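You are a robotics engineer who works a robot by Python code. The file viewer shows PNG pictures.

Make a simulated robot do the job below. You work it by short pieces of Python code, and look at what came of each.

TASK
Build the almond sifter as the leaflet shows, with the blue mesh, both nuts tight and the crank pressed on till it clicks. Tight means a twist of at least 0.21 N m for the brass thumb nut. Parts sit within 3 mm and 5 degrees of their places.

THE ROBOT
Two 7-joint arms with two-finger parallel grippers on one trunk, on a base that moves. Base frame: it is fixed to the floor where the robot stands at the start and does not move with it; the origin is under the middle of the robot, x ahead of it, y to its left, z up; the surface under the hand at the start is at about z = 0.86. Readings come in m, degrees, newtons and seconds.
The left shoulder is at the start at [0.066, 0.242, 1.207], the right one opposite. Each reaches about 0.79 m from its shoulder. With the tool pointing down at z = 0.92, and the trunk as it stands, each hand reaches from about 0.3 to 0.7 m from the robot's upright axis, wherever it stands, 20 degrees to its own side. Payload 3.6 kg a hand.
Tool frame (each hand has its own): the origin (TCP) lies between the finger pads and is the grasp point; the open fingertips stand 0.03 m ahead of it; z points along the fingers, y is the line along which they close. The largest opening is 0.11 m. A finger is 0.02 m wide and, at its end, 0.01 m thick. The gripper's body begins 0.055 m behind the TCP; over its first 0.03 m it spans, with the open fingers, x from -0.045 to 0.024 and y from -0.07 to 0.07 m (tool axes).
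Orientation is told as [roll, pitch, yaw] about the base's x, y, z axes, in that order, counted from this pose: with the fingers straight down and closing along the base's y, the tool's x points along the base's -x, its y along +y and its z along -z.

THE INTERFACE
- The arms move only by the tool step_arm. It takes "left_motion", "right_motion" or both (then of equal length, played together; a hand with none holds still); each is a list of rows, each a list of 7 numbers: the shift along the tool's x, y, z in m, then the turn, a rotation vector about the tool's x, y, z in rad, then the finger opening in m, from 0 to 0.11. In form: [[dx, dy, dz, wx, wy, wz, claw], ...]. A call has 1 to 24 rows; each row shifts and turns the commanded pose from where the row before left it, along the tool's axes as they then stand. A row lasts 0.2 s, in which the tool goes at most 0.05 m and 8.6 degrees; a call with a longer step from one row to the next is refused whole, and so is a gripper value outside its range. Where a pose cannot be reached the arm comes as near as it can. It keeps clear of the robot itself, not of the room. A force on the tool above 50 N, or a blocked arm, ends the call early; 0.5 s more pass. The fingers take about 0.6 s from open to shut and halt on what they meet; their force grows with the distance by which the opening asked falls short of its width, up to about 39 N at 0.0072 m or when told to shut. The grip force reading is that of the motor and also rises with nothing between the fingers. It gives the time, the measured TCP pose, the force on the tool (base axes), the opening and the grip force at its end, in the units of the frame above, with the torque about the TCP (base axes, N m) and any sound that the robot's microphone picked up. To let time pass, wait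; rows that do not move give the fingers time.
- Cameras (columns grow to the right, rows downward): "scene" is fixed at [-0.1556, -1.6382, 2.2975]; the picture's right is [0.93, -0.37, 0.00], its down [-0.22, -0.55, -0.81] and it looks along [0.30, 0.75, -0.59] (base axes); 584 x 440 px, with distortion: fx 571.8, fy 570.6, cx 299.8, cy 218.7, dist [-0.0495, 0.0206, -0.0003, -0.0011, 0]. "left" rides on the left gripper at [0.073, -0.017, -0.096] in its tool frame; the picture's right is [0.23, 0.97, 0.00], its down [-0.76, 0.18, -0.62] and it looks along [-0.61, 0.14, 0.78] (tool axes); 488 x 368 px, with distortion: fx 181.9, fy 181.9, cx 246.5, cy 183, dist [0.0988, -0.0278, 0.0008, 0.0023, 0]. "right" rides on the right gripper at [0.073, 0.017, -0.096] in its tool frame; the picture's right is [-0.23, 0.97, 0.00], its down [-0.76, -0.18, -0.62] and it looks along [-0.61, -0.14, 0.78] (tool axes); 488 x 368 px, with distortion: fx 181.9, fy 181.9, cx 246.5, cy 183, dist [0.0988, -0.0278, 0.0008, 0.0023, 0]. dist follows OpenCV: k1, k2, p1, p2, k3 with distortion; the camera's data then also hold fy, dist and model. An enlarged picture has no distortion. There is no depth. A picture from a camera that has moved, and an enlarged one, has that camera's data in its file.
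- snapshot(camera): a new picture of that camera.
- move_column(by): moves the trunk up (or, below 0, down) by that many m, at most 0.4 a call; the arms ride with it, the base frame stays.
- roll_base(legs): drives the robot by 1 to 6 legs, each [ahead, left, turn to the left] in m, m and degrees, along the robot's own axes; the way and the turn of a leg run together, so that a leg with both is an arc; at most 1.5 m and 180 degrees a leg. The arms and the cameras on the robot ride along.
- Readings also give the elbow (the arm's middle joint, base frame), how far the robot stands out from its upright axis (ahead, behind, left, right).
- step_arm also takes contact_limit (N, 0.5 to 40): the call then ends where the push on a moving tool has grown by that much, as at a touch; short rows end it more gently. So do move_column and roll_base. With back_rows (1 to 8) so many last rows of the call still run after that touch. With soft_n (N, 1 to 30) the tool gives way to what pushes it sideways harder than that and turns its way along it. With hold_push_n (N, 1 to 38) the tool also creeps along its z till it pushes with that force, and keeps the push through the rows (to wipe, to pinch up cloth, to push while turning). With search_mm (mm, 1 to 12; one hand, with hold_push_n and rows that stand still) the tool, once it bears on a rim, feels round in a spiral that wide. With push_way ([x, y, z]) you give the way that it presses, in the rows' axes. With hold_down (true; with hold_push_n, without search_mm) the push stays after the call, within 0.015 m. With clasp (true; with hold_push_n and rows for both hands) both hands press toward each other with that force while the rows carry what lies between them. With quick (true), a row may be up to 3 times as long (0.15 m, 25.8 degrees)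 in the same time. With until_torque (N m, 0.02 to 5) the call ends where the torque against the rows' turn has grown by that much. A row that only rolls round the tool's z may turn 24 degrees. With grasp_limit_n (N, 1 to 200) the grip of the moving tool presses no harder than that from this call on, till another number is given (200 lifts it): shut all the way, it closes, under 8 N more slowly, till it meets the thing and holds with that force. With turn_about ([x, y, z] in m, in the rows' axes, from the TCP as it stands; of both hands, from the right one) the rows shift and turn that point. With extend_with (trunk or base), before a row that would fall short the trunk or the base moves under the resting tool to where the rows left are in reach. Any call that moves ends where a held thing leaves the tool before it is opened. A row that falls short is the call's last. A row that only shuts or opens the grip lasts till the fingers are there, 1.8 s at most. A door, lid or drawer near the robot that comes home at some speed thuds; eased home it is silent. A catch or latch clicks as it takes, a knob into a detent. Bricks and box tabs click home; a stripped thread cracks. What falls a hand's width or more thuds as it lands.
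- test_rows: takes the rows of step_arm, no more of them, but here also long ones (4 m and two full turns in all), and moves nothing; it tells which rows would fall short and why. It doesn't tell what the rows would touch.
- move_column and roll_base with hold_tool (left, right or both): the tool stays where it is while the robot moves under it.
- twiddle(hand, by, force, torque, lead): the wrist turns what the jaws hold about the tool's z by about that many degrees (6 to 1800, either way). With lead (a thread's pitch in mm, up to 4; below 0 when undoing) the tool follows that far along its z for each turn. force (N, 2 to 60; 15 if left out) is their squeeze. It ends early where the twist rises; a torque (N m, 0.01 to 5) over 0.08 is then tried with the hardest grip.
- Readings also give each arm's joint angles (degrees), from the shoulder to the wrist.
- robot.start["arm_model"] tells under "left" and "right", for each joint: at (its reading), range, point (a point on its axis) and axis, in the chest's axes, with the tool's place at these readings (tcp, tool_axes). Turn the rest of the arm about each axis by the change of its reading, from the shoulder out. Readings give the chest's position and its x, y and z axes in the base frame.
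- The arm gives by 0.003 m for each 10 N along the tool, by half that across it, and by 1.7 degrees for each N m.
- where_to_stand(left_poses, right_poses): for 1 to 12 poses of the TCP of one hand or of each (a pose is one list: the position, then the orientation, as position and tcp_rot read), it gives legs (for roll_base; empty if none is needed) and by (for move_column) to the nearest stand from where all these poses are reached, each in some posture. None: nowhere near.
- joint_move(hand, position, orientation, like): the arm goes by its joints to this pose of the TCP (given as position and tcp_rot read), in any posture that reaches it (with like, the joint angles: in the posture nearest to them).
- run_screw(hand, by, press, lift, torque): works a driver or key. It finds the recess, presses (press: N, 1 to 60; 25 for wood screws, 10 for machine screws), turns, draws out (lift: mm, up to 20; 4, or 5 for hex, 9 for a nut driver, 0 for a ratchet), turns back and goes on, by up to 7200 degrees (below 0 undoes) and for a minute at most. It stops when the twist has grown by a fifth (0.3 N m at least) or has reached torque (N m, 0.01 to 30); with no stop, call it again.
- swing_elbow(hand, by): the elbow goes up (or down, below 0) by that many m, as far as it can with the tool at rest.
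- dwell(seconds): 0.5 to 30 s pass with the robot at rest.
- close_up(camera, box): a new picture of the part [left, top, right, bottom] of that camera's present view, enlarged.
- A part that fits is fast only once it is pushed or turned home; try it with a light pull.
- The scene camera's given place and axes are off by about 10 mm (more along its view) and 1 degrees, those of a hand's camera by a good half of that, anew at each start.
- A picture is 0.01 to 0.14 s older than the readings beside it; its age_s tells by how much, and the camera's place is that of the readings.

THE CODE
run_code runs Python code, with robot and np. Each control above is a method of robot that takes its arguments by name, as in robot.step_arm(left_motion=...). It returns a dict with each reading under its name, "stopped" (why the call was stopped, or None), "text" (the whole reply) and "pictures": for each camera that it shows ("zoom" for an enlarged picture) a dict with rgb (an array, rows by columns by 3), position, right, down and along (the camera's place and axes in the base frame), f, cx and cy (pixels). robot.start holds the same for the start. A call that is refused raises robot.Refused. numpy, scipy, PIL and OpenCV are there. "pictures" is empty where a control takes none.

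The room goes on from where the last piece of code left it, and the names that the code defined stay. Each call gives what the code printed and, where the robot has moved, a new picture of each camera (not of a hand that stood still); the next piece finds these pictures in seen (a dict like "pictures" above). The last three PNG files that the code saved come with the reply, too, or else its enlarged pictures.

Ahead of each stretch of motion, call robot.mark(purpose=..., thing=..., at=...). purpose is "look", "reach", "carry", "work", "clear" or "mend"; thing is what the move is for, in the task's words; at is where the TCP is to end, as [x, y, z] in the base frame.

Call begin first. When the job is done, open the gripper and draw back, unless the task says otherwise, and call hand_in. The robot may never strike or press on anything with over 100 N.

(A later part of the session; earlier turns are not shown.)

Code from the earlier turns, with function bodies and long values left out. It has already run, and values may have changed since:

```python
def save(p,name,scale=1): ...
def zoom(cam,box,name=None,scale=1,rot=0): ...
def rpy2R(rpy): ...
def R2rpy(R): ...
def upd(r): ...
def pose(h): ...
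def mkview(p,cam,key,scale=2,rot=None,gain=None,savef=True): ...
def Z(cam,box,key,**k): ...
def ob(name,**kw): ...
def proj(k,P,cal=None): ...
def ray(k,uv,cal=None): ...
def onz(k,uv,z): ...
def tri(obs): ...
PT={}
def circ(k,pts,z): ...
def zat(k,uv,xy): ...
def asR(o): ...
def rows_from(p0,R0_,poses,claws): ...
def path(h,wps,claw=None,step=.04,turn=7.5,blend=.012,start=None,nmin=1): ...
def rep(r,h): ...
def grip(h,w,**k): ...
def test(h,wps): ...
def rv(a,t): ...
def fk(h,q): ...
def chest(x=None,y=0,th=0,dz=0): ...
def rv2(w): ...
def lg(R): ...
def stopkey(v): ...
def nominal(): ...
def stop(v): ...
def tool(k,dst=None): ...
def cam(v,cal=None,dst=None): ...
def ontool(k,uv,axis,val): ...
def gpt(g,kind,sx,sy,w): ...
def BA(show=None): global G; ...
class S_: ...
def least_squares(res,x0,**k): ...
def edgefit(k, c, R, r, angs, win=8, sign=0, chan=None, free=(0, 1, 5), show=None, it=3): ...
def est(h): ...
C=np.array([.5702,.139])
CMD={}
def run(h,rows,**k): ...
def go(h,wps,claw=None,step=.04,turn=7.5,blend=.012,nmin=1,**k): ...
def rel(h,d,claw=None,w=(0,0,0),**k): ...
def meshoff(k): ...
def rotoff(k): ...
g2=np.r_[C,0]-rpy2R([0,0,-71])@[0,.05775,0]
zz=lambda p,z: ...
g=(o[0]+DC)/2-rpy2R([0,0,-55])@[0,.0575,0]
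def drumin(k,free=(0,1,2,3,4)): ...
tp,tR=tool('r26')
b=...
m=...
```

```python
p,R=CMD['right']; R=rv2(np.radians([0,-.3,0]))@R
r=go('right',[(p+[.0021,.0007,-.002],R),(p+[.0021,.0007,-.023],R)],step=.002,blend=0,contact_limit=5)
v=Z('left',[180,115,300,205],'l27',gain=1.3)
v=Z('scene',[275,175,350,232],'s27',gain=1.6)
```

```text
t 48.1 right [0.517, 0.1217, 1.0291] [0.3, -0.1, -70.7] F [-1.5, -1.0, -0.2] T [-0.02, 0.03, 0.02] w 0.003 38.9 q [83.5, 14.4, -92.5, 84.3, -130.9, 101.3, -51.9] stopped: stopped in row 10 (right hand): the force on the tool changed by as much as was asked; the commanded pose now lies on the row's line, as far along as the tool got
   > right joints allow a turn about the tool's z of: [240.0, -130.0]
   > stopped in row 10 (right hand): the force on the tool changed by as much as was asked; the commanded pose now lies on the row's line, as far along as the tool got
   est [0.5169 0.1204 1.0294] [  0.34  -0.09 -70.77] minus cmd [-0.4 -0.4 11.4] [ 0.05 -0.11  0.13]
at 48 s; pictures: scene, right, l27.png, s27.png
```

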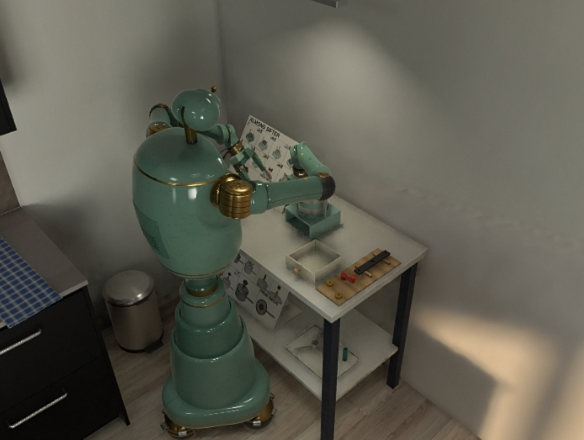

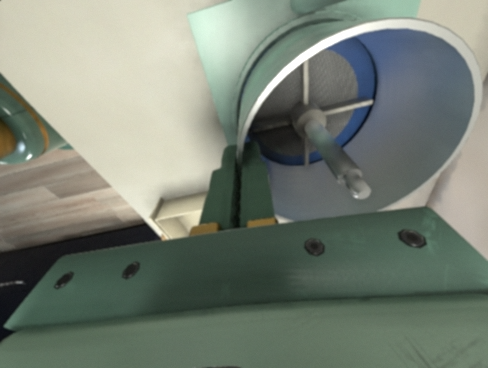

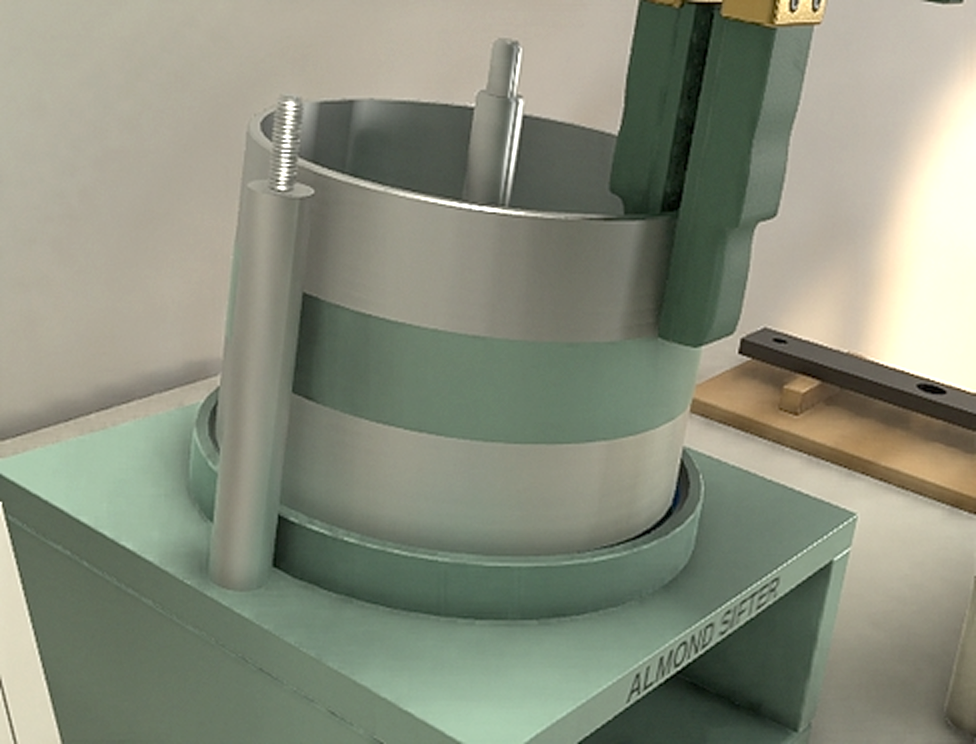

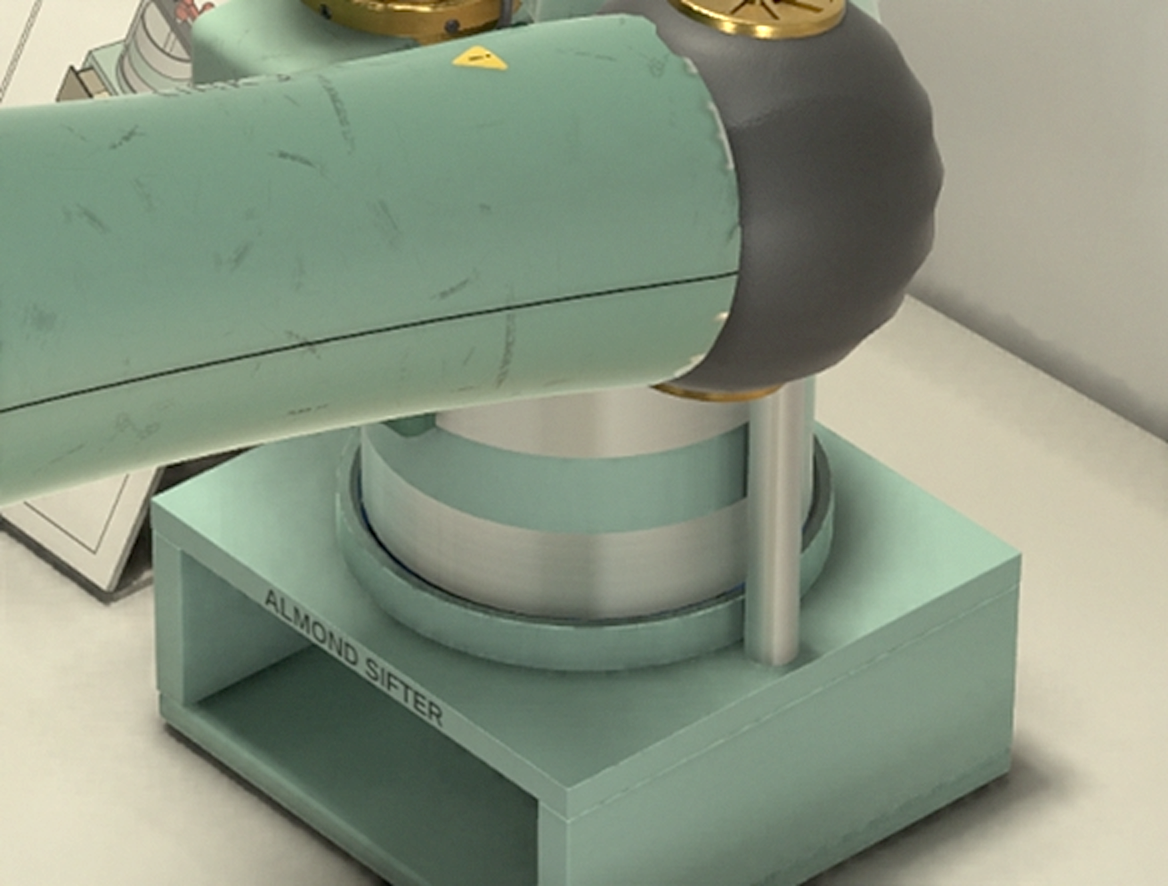

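```python
v=Z('right',[170,0,420,190],'r27',savef=False)
tp,tR=tool('r27')
b=edgefit('r27',tp+tR@[0,.0577,.0817],tR,.0565,list(range(45,200,3)),win=6,sign=1,chan=[1,1,1],free=(0,1));print(b)
m=edgefit('r27',np.r_[C,.940],tR,.0468,list(range(35,80,3))+list(range(105,140,3))+list(range(190,230,3)),win=10,sign=1,chan=[-1,0,1],free=(0,1));print(m)
p,R=CMD['right']
r=go('right',[(p+[-.0005,-.001,-.001],R),(p+[-.0005,-.001,-.012],R)],step=.002,blend=0,contact_limit=7)
v=Z('left',[180,115,300,205],'l28',gain=1.3)
v=Z('scene',[275,175,350,232],'s28',gain=1.6)
```

```text
(array([0.5718, 0.1394, 0.948 ]), np.float64(0.0565), array([0., 0.]), 0.37)
(array([0.5714, 0.138 , 0.94  ]), np.float64(0.0468), array([0., 0.]), 0.23)
t 49.6 right [0.5162, 0.1208, 1.0277] [0.9, -0.1, -70.7] F [-1.5, -0.2, 0.8] T [0.04, -0.01, 0.0] w 0.003 38.5 q [83.4, 14.6, -92.7, 84.9, -131.3, 100.8, -51.3] stopped: stopped in row 5 (right hand): the force on the tool changed by as much as was asked; the commanded pose now lies on the row's line, as far along as the tool got
   > right joints allow a turn about the tool's z of: [240.0, -130.0]
   > stopped in row 5 (right hand): the force on the tool changed by as much as was asked; the commanded pose now lies on the row's line, as far along as the tool got
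   est [0.5162 0.1207 1.0278] [  0.89  -0.09 -70.66] minus cmd [-0.2  1.3 10.4] [ 0.55 -0.01  0.11]
at 50 s; pictures: scene, l28.png, s28.png
```

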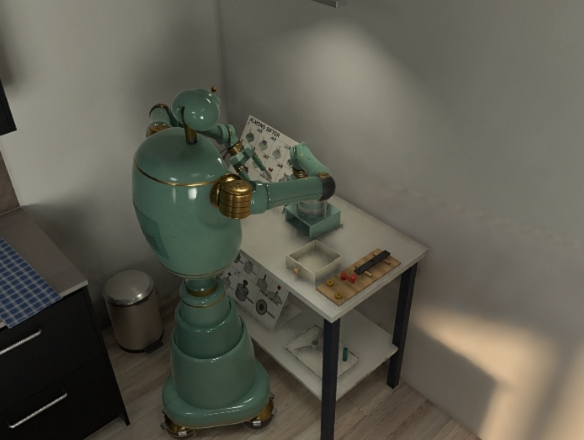

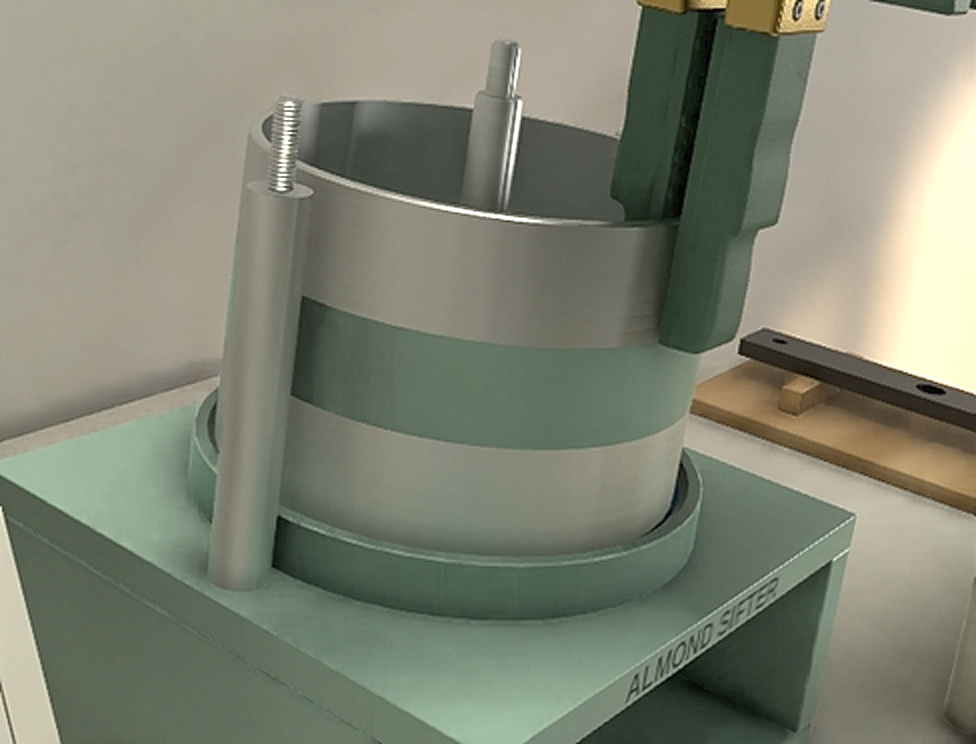

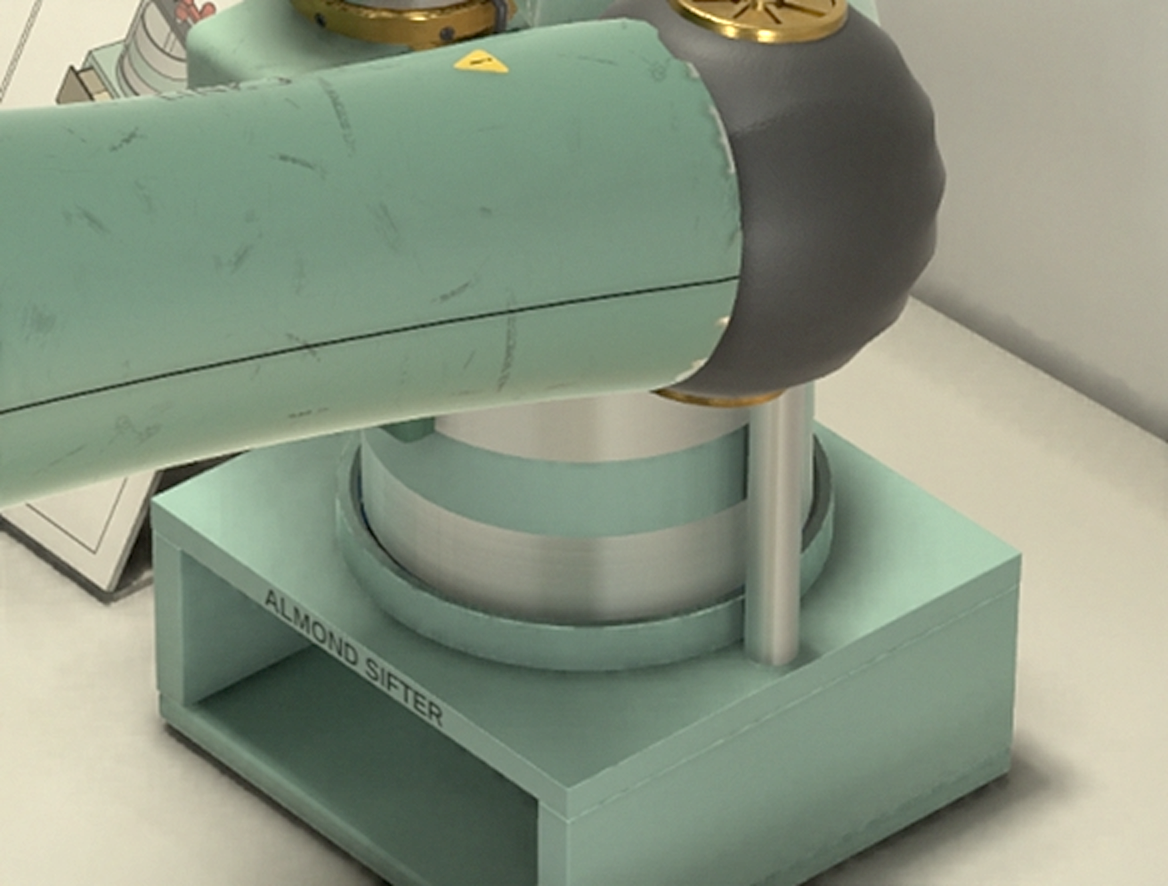

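```python
def drumoff(k):
    v=Z('right',[170,0,420,190],k,savef=False); tp,tR=tool(k)
    b=edgefit(k,tp+tR@[0,.0577,.0817],tR,.0565,list(range(45,200,3)),win=6,sign=1,chan=[1,1,1],free=(0,1),show='fit.png')
    m=edgefit(k,np.r_[C,.940],rpy2R([0,0,-71]),.0468,list(range(35,80,3))+list(range(105,140,3))+list(range(190,230,3)),win=10,sign=1,chan=[-1,0,1],free=(0,1));print(b,m,tR.T@(b[0]-tp),(m[0]-b[0])*1000)
drumoff('r28')
r=rel('right',[-.0008,-.0013,.0005],w=(-.4,0,0),nmin=2)
drumoff('r29')
```

```text
(array([0.5719, 0.1401, 0.947 ]), np.float64(0.0565), array([0., 0.]), 0.38) (array([0.5712, 0.1388, 0.94  ]), np.float64(0.0468), array([0., 0.]), 0.27) [-0.      0.0577  0.0817] [-0.6743 -1.2789 -6.9777]
t 50.5 right [0.5156, 0.1202, 1.0281] [0.2, -0.2, -70.6] F [-0.3, 1.0, -2.1] T [0.07, 0.07, 0.1] w 0.0031 39.6 q [83.5, 14.6, -92.8, 84.6, -130.8, 101.1, -51.9] stopped: None
   > right joints allow a turn about the tool's z of: [240.0, -130.0]
   est [0.5157 0.1196 1.0282] [  0.24  -0.21 -70.61] minus cmd [ 0.3  0.2 -0.1] [-0.51  0.26  0.05]
(array([0.5704, 0.1386, 0.9468]), np.float64(0.0565), array([0., 0.]), 0.26) (array([0.5714, 0.1382, 0.94  ]), np.float64(0.0468), array([0., 0.]), 0.24) [0.0001 0.0575 0.0817] [ 1.0104 -0.361  -6.7561]
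at 50 s; pictures: scene, fit.png
```

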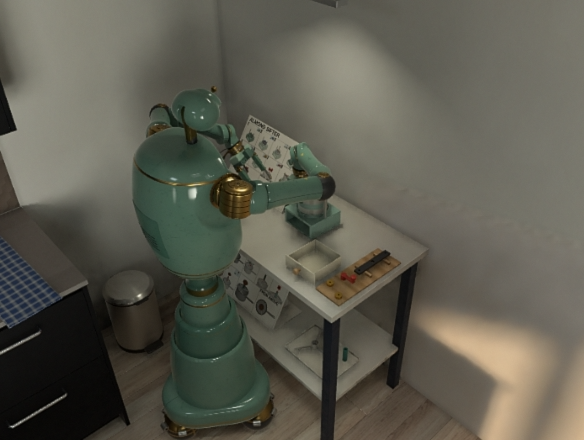

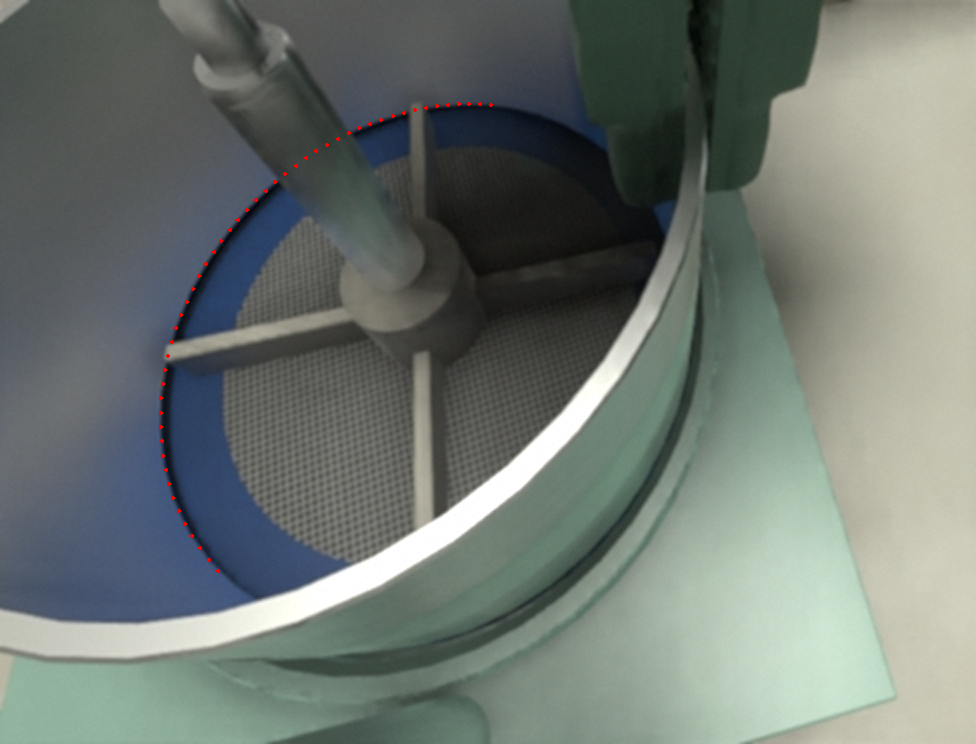

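```python
r=rel('right',[0,0,-.011],step=.002,blend=0,contact_limit=6)
drumoff('r30')
v=Z('left',[180,115,300,205],'l30',gain=1.3)
```

```text
t 52.4 right [0.5155, 0.1193, 1.0222] [0.3, 0.0, -70.6] F [-0.2, 2.4, -1.5] T [0.11, 0.14, 0.14] w 0.0031 39.1 q [83.0, 14.6, -93.0, 84.2, -130.9, 100.4, -51.8] stopped: stopped in row 7 (right hand): the force on the tool changed by as much as was asked; the commanded pose now lies on the row's line, as far along as the tool got
   > right joints allow a turn about the tool's z of: [240.0, -130.0]
   > stopped in row 7 (right hand): the force on the tool changed by as much as was asked; the commanded pose now lies on the row's line, as far along as the tool got
   est [0.5158 0.1191 1.0221] [  0.35  -0.07 -70.58] minus cmd [ 0.3 -0.3  4.9] [-0.27  0.34  0.07]
(array([0.5712, 0.1382, 0.9408]), np.float64(0.0565), array([0., 0.]), 0.75) (array([0.5711, 0.1382, 0.94  ]), np.float64(0.0468), array([0., 0.]), 0.24) [-0.0002  0.0581  0.0817] [-0.0263 -0.0088 -0.7898]
at 52 s; pictures: scene, right, fit.png, l30.png
```

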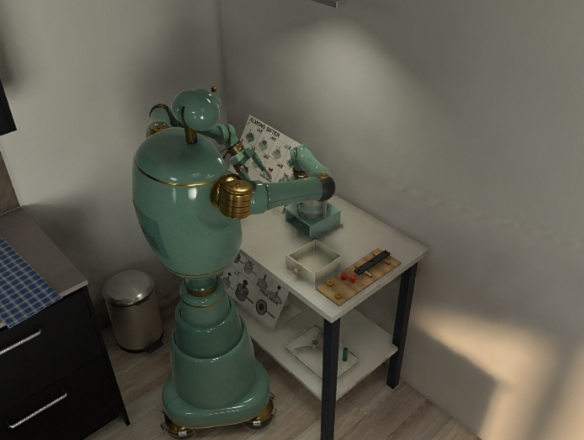

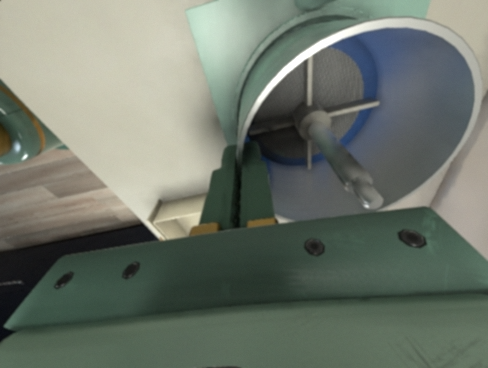

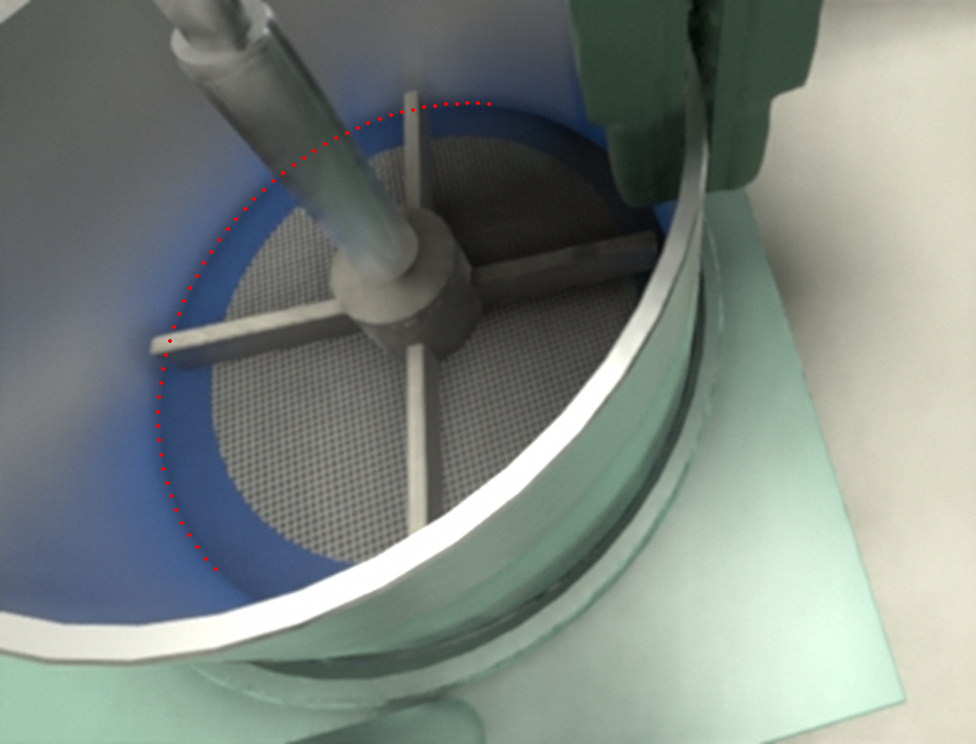

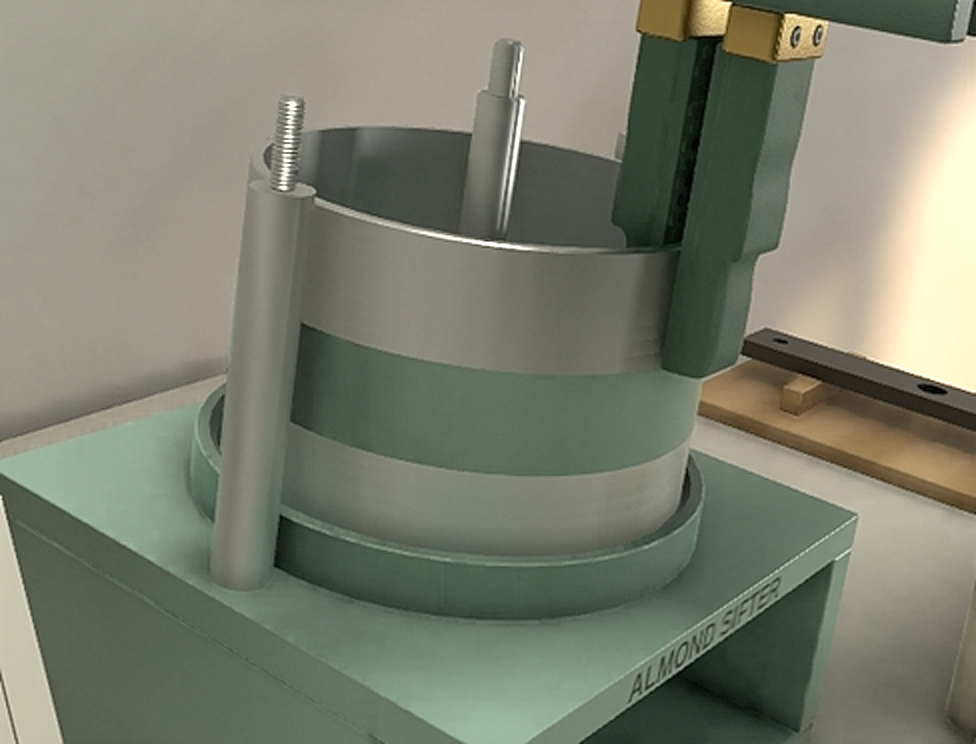

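```python
robot.mark(purpose='clear',thing='drum',at=[.516,.119,1.10])
r=grip('right',.03)
bm=PT['brM'].copy(); d=PT['brF']-PT['brN']; BY=np.degrees(np.arctan2(d[1],d[0]))-180; print(BY)
robot.mark(purpose='reach',thing='bridge',at=list(zz(bm,.906)))
rows=path('right',[((.516,.119,1.11),-73),((.60,-.06,1.10),-120),(zz(bm,1.0),BY),(zz(bm,.955),BY)],claw=.05,step=.035,blend=.015,start=CMD['right'])
for w in rows[:3]: w[6]=.03
r=run('right',rows)
v=Z('right',[120,20,380,215],'r31',gain=1.2)
v=Z('left',[180,115,300,205],'l31',gain=1.3)
v=Z('scene',[275,165,355,235],'s31',gain=1.6)
```

```text
t 53.1 right [0.5151, 0.119, 1.0222] [0.1, -0.5, -70.9] F [-0.5, -0.5, -0.3] T [0.0, 0.0, 0.01] w 0.0302 0.1 q [83.1, 14.3, -93.2, 84.0, -130.9, 100.7, -51.6] stopped: None
   > left_mean force: [-0.02, 0.09, -0.12]
   > right_mean force: [0.01, 0.6, -0.02]
   > right joints allow a turn about the tool's z of: [240.0, -130.0]
   est [0.5153 0.1185 1.0223] [  0.07  -0.48 -70.85] minus cmd [-0.5 -0.6  0.2] [-0.28 -0.41 -0.27]
-158.73368877589553
t 56.9 right [0.6787, -0.2011, 0.9591] [0.3, -0.3, -159.0] F [0.0, -0.2, 0.0] T [-0.04, -0.02, 0.0] w 0.0501 0.0 q [69.7, 48.6, -80.4, 68.9, -129.3, 91.9, -9.8] stopped: None
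   > right joints allow a turn about the tool's z of: [200.0, -170.0]
   est [ 0.6785 -0.2018  0.9593] [   0.31   -0.27 -159.  ] minus cmd [-0.4 -2.4  4.3] [ 0.31 -0.27 -0.27]
at 57 s; pictures: scene, right, r31.png, l31.png, s31.png
```

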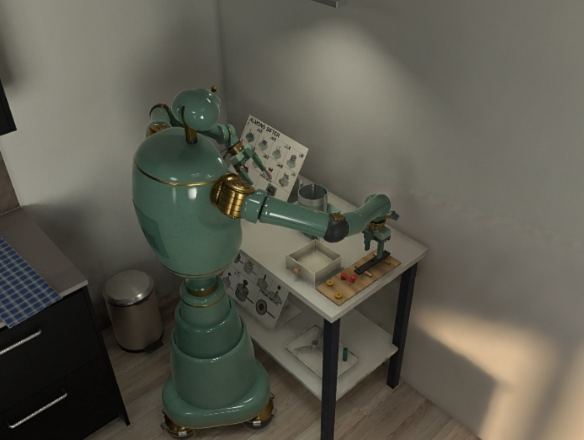

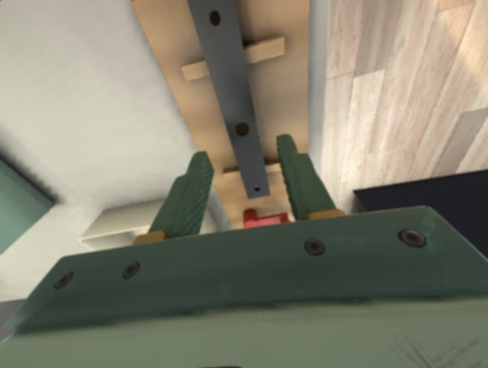

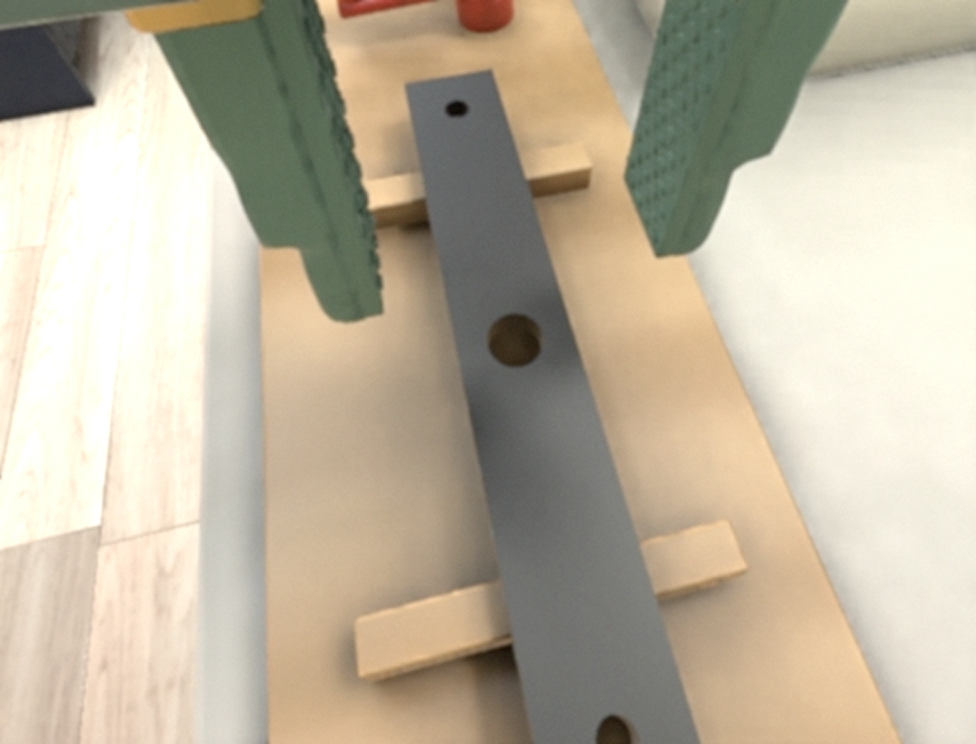

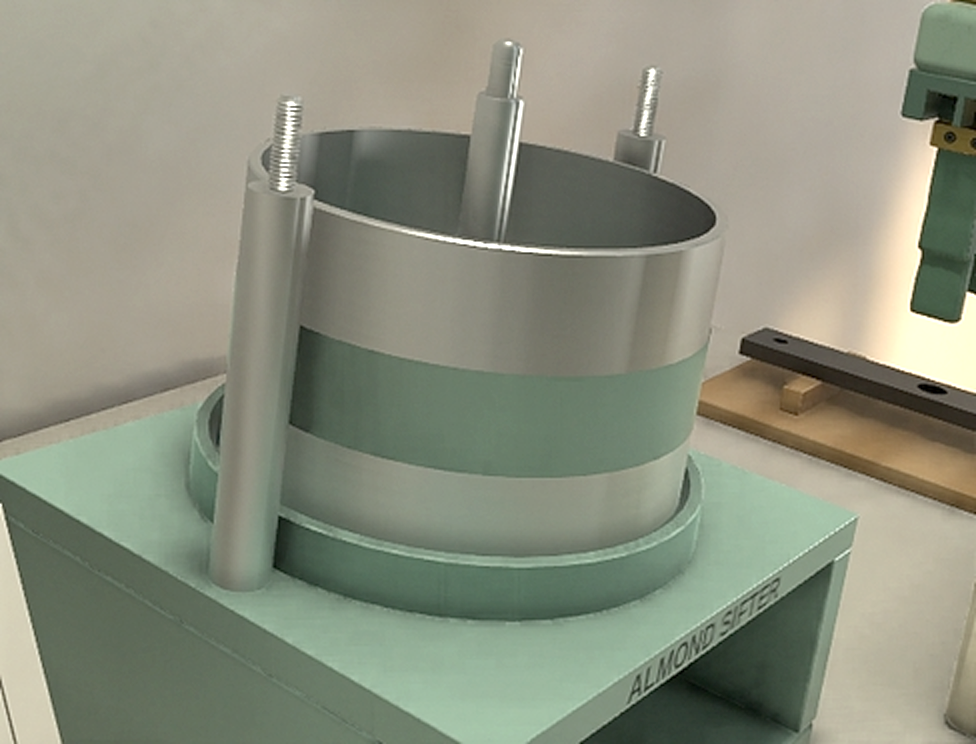

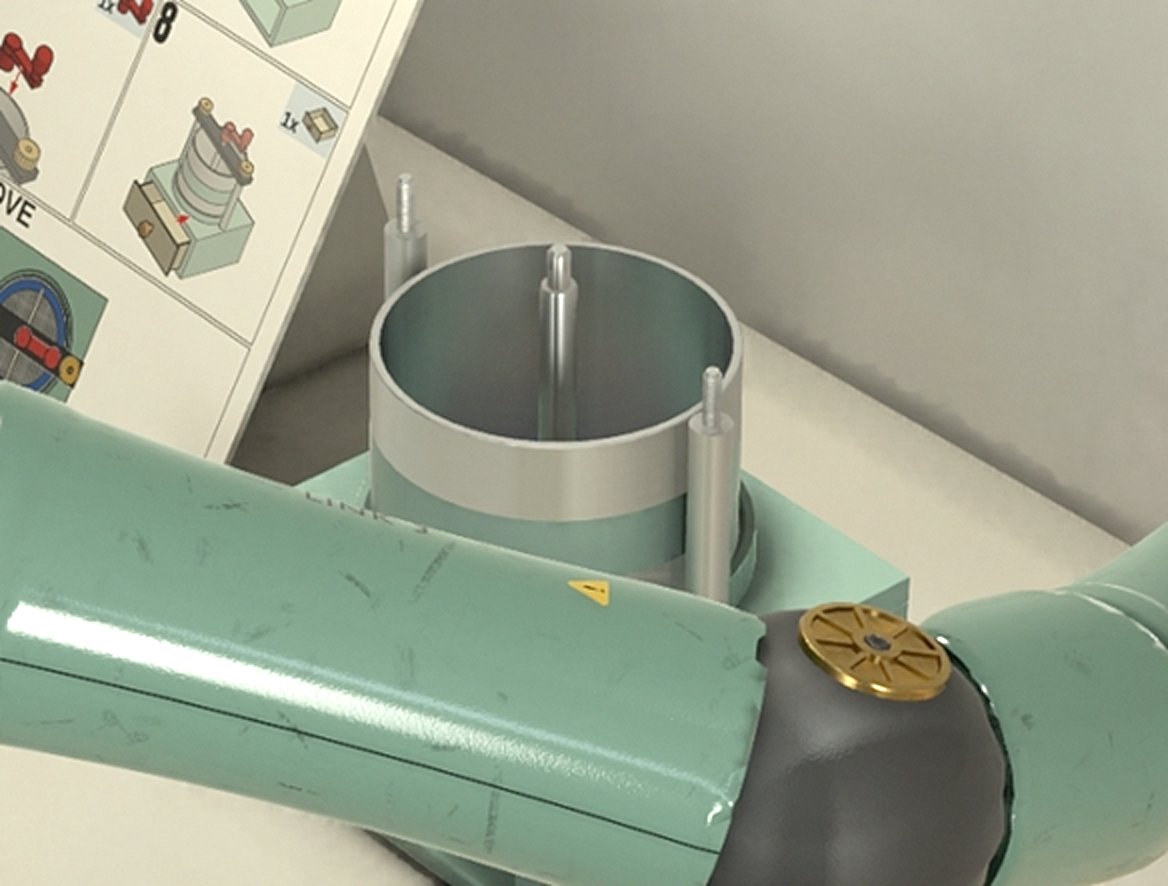

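```python
v=Z('right',[170,0,290,90],'r32',savef=False)
def hole(k,P,r,win=10,R=np.eye(3)):
    o=edgefit(k,P,R,r,range(0,360,10),win=win,sign=1,chan=[0,0,1],free=(0,1,5),it=4); return o
o=hole('r32',onz('r31',(614,738),.8874),.0035);print(o); ob('brF',r32=proj('r32',o[0]))
o=hole('r31',onz('r31',(514,340),.8874),.0068);print(o); ob('brM',r31=proj('r31',o[0]))
ob('brN',r31=(457,108)); ob('pRt',l31=(653,67),s31=(712.5,370)); ob('pLt',s31=(404,177)); ob('pRs',l31=(641,135),s31=(710,423)); ob('pLs',s31=(405,226))
BA(show=['pLs','pRs','brM','brF','brN'])
bm=PT['brM'].copy(); d=PT['brF']-PT['brN']; BY=np.degrees(np.arctan2(d[1],d[0]))-180; print(BY)
def sync(h,g=.7):
    p,R=CMD[h];q,S=est(h);CMD[h]=(p+g*(q-p),R@rv2(g*.5*lg(R.T@S)))
sync('right')
r=go('right',[(zz(bm,.9055),BY)],claw=.042,step=.018)
r=grip('right',0.)
v=Z('right',[90,0,400,235],'r33',gain=1.2)
v=Z('scene',[335,225,410,290],'s33',gain=1.6)
```

```text
(array([ 0.7493, -0.1738,  0.8874]), np.float64(0.00373), array([0., 0.]), 0.24)
(array([ 0.6805, -0.2006,  0.8874]), np.float64(0.0065), array([0., 0.]), 0.01)
scene [-2.7 -3.2 -4.2] [-0.1  -0.69 -0.13] sd [2.3 2.6 1.8] [0.06 0.06 0.04]
left [1.2 1.9 4.4] [0.85 0.1  0.54] sd [0.1 0.5 0.6] [0.06 0.05 0.05]
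right [-2.3 -0.5  7.8] [ 0.3  -0.39 -0.47] sd [0.1 0.5 0.6] [0.07 0.06 0.05]
G [ 0.0093  0.0007  0.0295  0.023   0.0251  0.0458 -0.0642] cost 200.98315353539664 333
tool res [0.3, 2.1, 0.3, 0.3, 2.3, 2.1, 0.9, 0.8, 2.2, 1.7, 1.6, 1.5, 0.6, 0.9, 0.7, 1.7, 1.3, 0.4, 1.2, 1.3, 0.1, 2.1, 1.1, 0.8, 0.5, 0.7, 0.7, 0.9, 2.2, 0.1, 0.9, 1.4, 0.4, 2.6, 1.9]
l9 [-0.4 -0.  -0.2] [ 0.02  0.03 -0.03]
r3 [ 0.3 -0.   0.1] [0.13 0.   0.01]
r22 [-0.1 -0.1 -0.1] [ 0.   -0.01  0.  ]
r25 [ 0.1 -0.1 -0.1] [-0.04  0.   -0.02]
r26 [-0.4 -0.   0.1] [ 0.08 -0.01 -0.05]
r32 [-0.5  0.4  0. ] [0.03 0.03 0.02]
brN [ 0.6105 -0.2268  0.8871] [0.4 0.4 0.8] {'s1': 0.6, 'r1': 1.0, 'l1': 0.5, 'r4': 0.1, 'r31': 0.2}
brM [ 0.6796 -0.1999  0.8871] [0.4 0.4 0.8] {'s1': 0.4, 'r1': 0.9, 'l1': 2.0, 'r4': 0.8, 'l6': 0.1, 'l25': 1.0, 'l26': 1.2, 'r31': 0.8}
brF [ 0.7487 -0.1732  0.8871] [0.4 0.3 0.8] {'s1': 1.0, 'r1': 0.3, 'r4': 0.8, 'l6': 0.4, 'l25': 0.4, 'l26': 0.2, 'r32': 0.3}
pRs [0.5953 0.0696 1.0254] [0.2 0.2 0.7] {'s2': 1.1, 'r2': 1.7, 'l2': 2.7, 'l5': 0.6, 'l6': 0.4, 's9': 1.2, 'l15': 1.2, 'l22': 0.7, 'r25': 0.1, 'l31': 1.5, 's31': 0.3}
pLs [0.5467 0.2091 1.0254] [0.3 0.2 0.7] {'l2': 1.4, 'r5': 0.3, 'l5': 0.9, 'l11': 1.4, 'l15': 0.5, 'l22': 0.7, 'l26': 0.1, 's31': 2.2}
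-158.8051899838789
t 58.1 right [0.6767, -0.1996, 0.9066] [0.3, -0.3, -159.0] F [0.2, 0.7, -0.1] T [0.0, 0.01, 0.01] w 0.0423 0.1 q [64.4, 44.3, -79.6, 61.2, -128.3, 85.0, -10.1] stopped: None
   > right joints allow a turn about the tool's z of: [200.0, -160.0]
   est [ 0.6768 -0.2004  0.9063] [   0.3    -0.35 -158.99] minus cmd [-2.8 -0.5  0.8] [ 0.3  -0.35 -0.18]
t 58.7 right [0.6772, -0.2001, 0.9068] [0.0, -0.1, -158.9] F [0.1, 0.0, 0.1] T [0.03, -0.02, 0.01] w 0.0272 38.8 q [64.3, 44.4, -79.5, 61.2, -128.1, 84.8, -10.2] stopped: None
   > left_mean force: [0.02, -0.22, -0.1]
   > right_mean force: [0.15, 0.13, 0.26]
   > right joints allow a turn about the tool's z of: [200.0, -160.0]
   est [ 0.6774 -0.2008  0.9066] [   0.06   -0.18 -158.97] minus cmd [-1.5 -0.7  0.9] [-0.02 -0.09 -0.12]
at 59 s; pictures: scene, right, r33.png, s33.png
```

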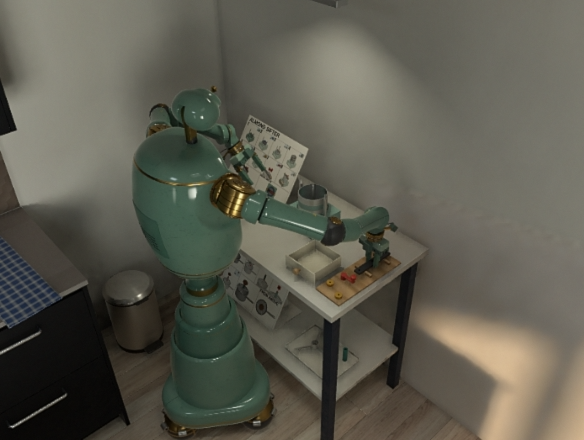

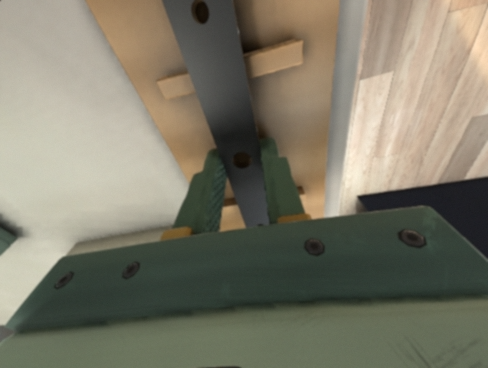

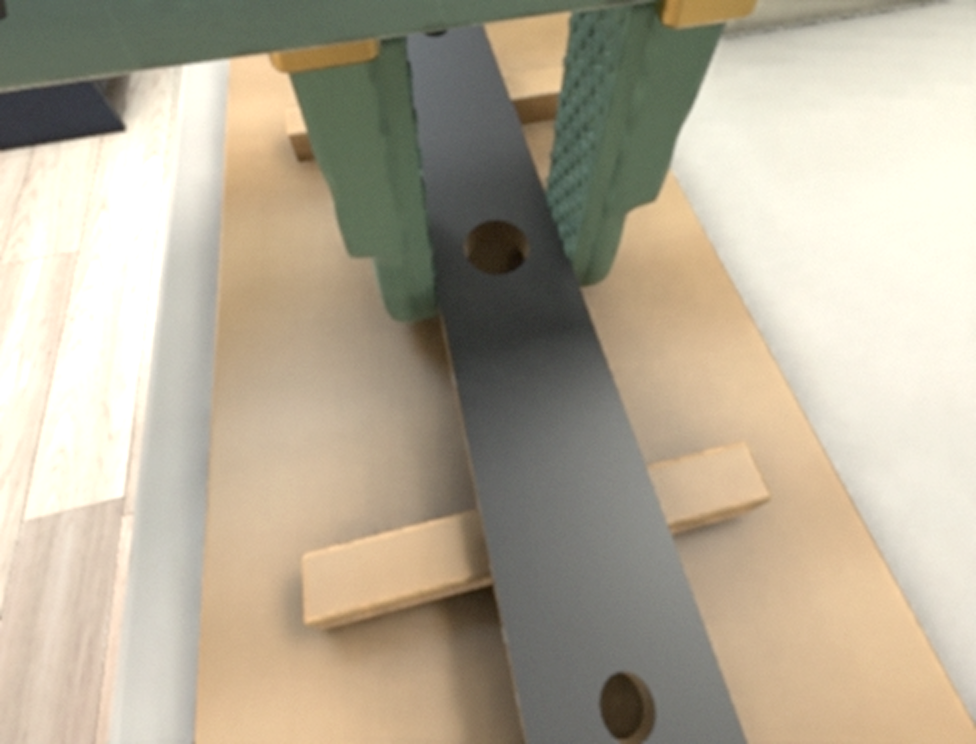

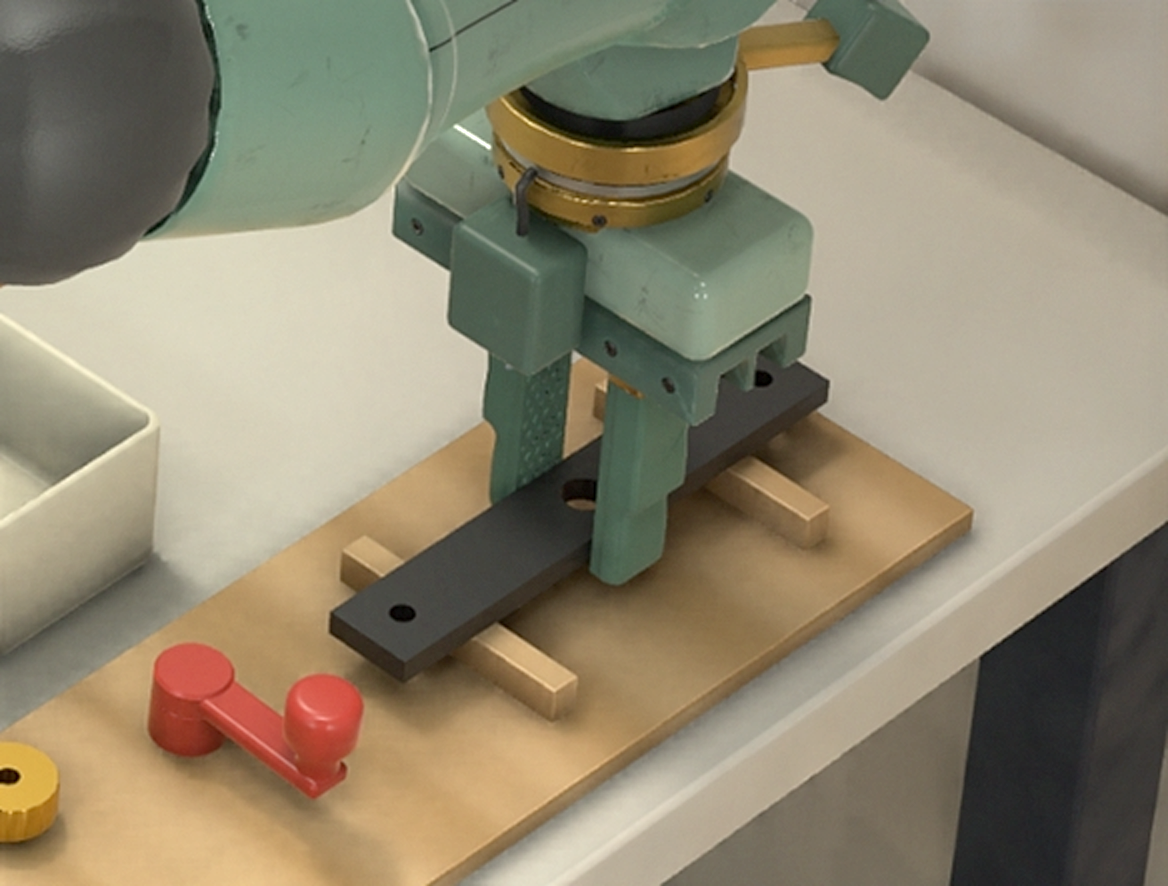

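```python
tp,tR=tool('r33')
hm=tR.T@(hole('r33',onz('r33',(496,247),.8871),.0065)[0]-tp); hf=tR.T@(hole('r33',onz('r33',(627,707),.8871),.0037)[0]-tp); print(hm,hf)
C=(PT['pLs']+PT['pRs'])[:2]/2; d=(PT['pLs']-PT['pRs']); HY=np.degrees(np.arctan2(-d[0],d[1])); print(C,HY)
yb=HY-90+np.degrees(np.arctan2((hf-hm)[1],(hf-hm)[0])); t=np.r_[C,0]-rpy2R([0,0,yb])@[hm[0],hm[1],0]; print(yb,t)
robot.mark(purpose='carry',thing='bridge',at=list(zz(t,1.053)))
r=go('right',[(zz(bm,.98),BY),((.65,-.11,1.115),-135),(zz(t,1.115),yb),(zz(t,1.089),yb)],step=.03,blend=.012)
v=Z('right',[90,0,400,235],'r34',gain=1.2)
v=Z('left',[190,150,290,225],'l34',gain=1.3)
v=Z('scene',[275,160,355,230],'s34',gain=1.6)
```

```text
[ 0.0017 -0.0003  0.0195] [ 0.0764 -0.0006  0.0192]
[0.571  0.1394] 19.231352533708705
-71.02885265088997 [0.5718 0.1378 0.    ]
t 63.0 right [0.5711, 0.1387, 1.0874] [0.2, 0.0, -71.2] F [0.8, -0.8, -0.2] T [-0.01, 0.02, -0.02] w 0.0272 38.6 q [90.9, 9.4, -92.3, 68.4, -124.4, 104.5, -64.6] stopped: None
   > right joints allow a turn about the tool's z of: [250.0, -110.0]
   est [0.5709 0.1382 1.0876] [  0.19  -0.   -71.17] minus cmd [-0.9  0.4 -1.4] [ 0.19 -0.   -0.14]
at 63 s; pictures: scene, right, r34.png, l34.png, s34.png
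```

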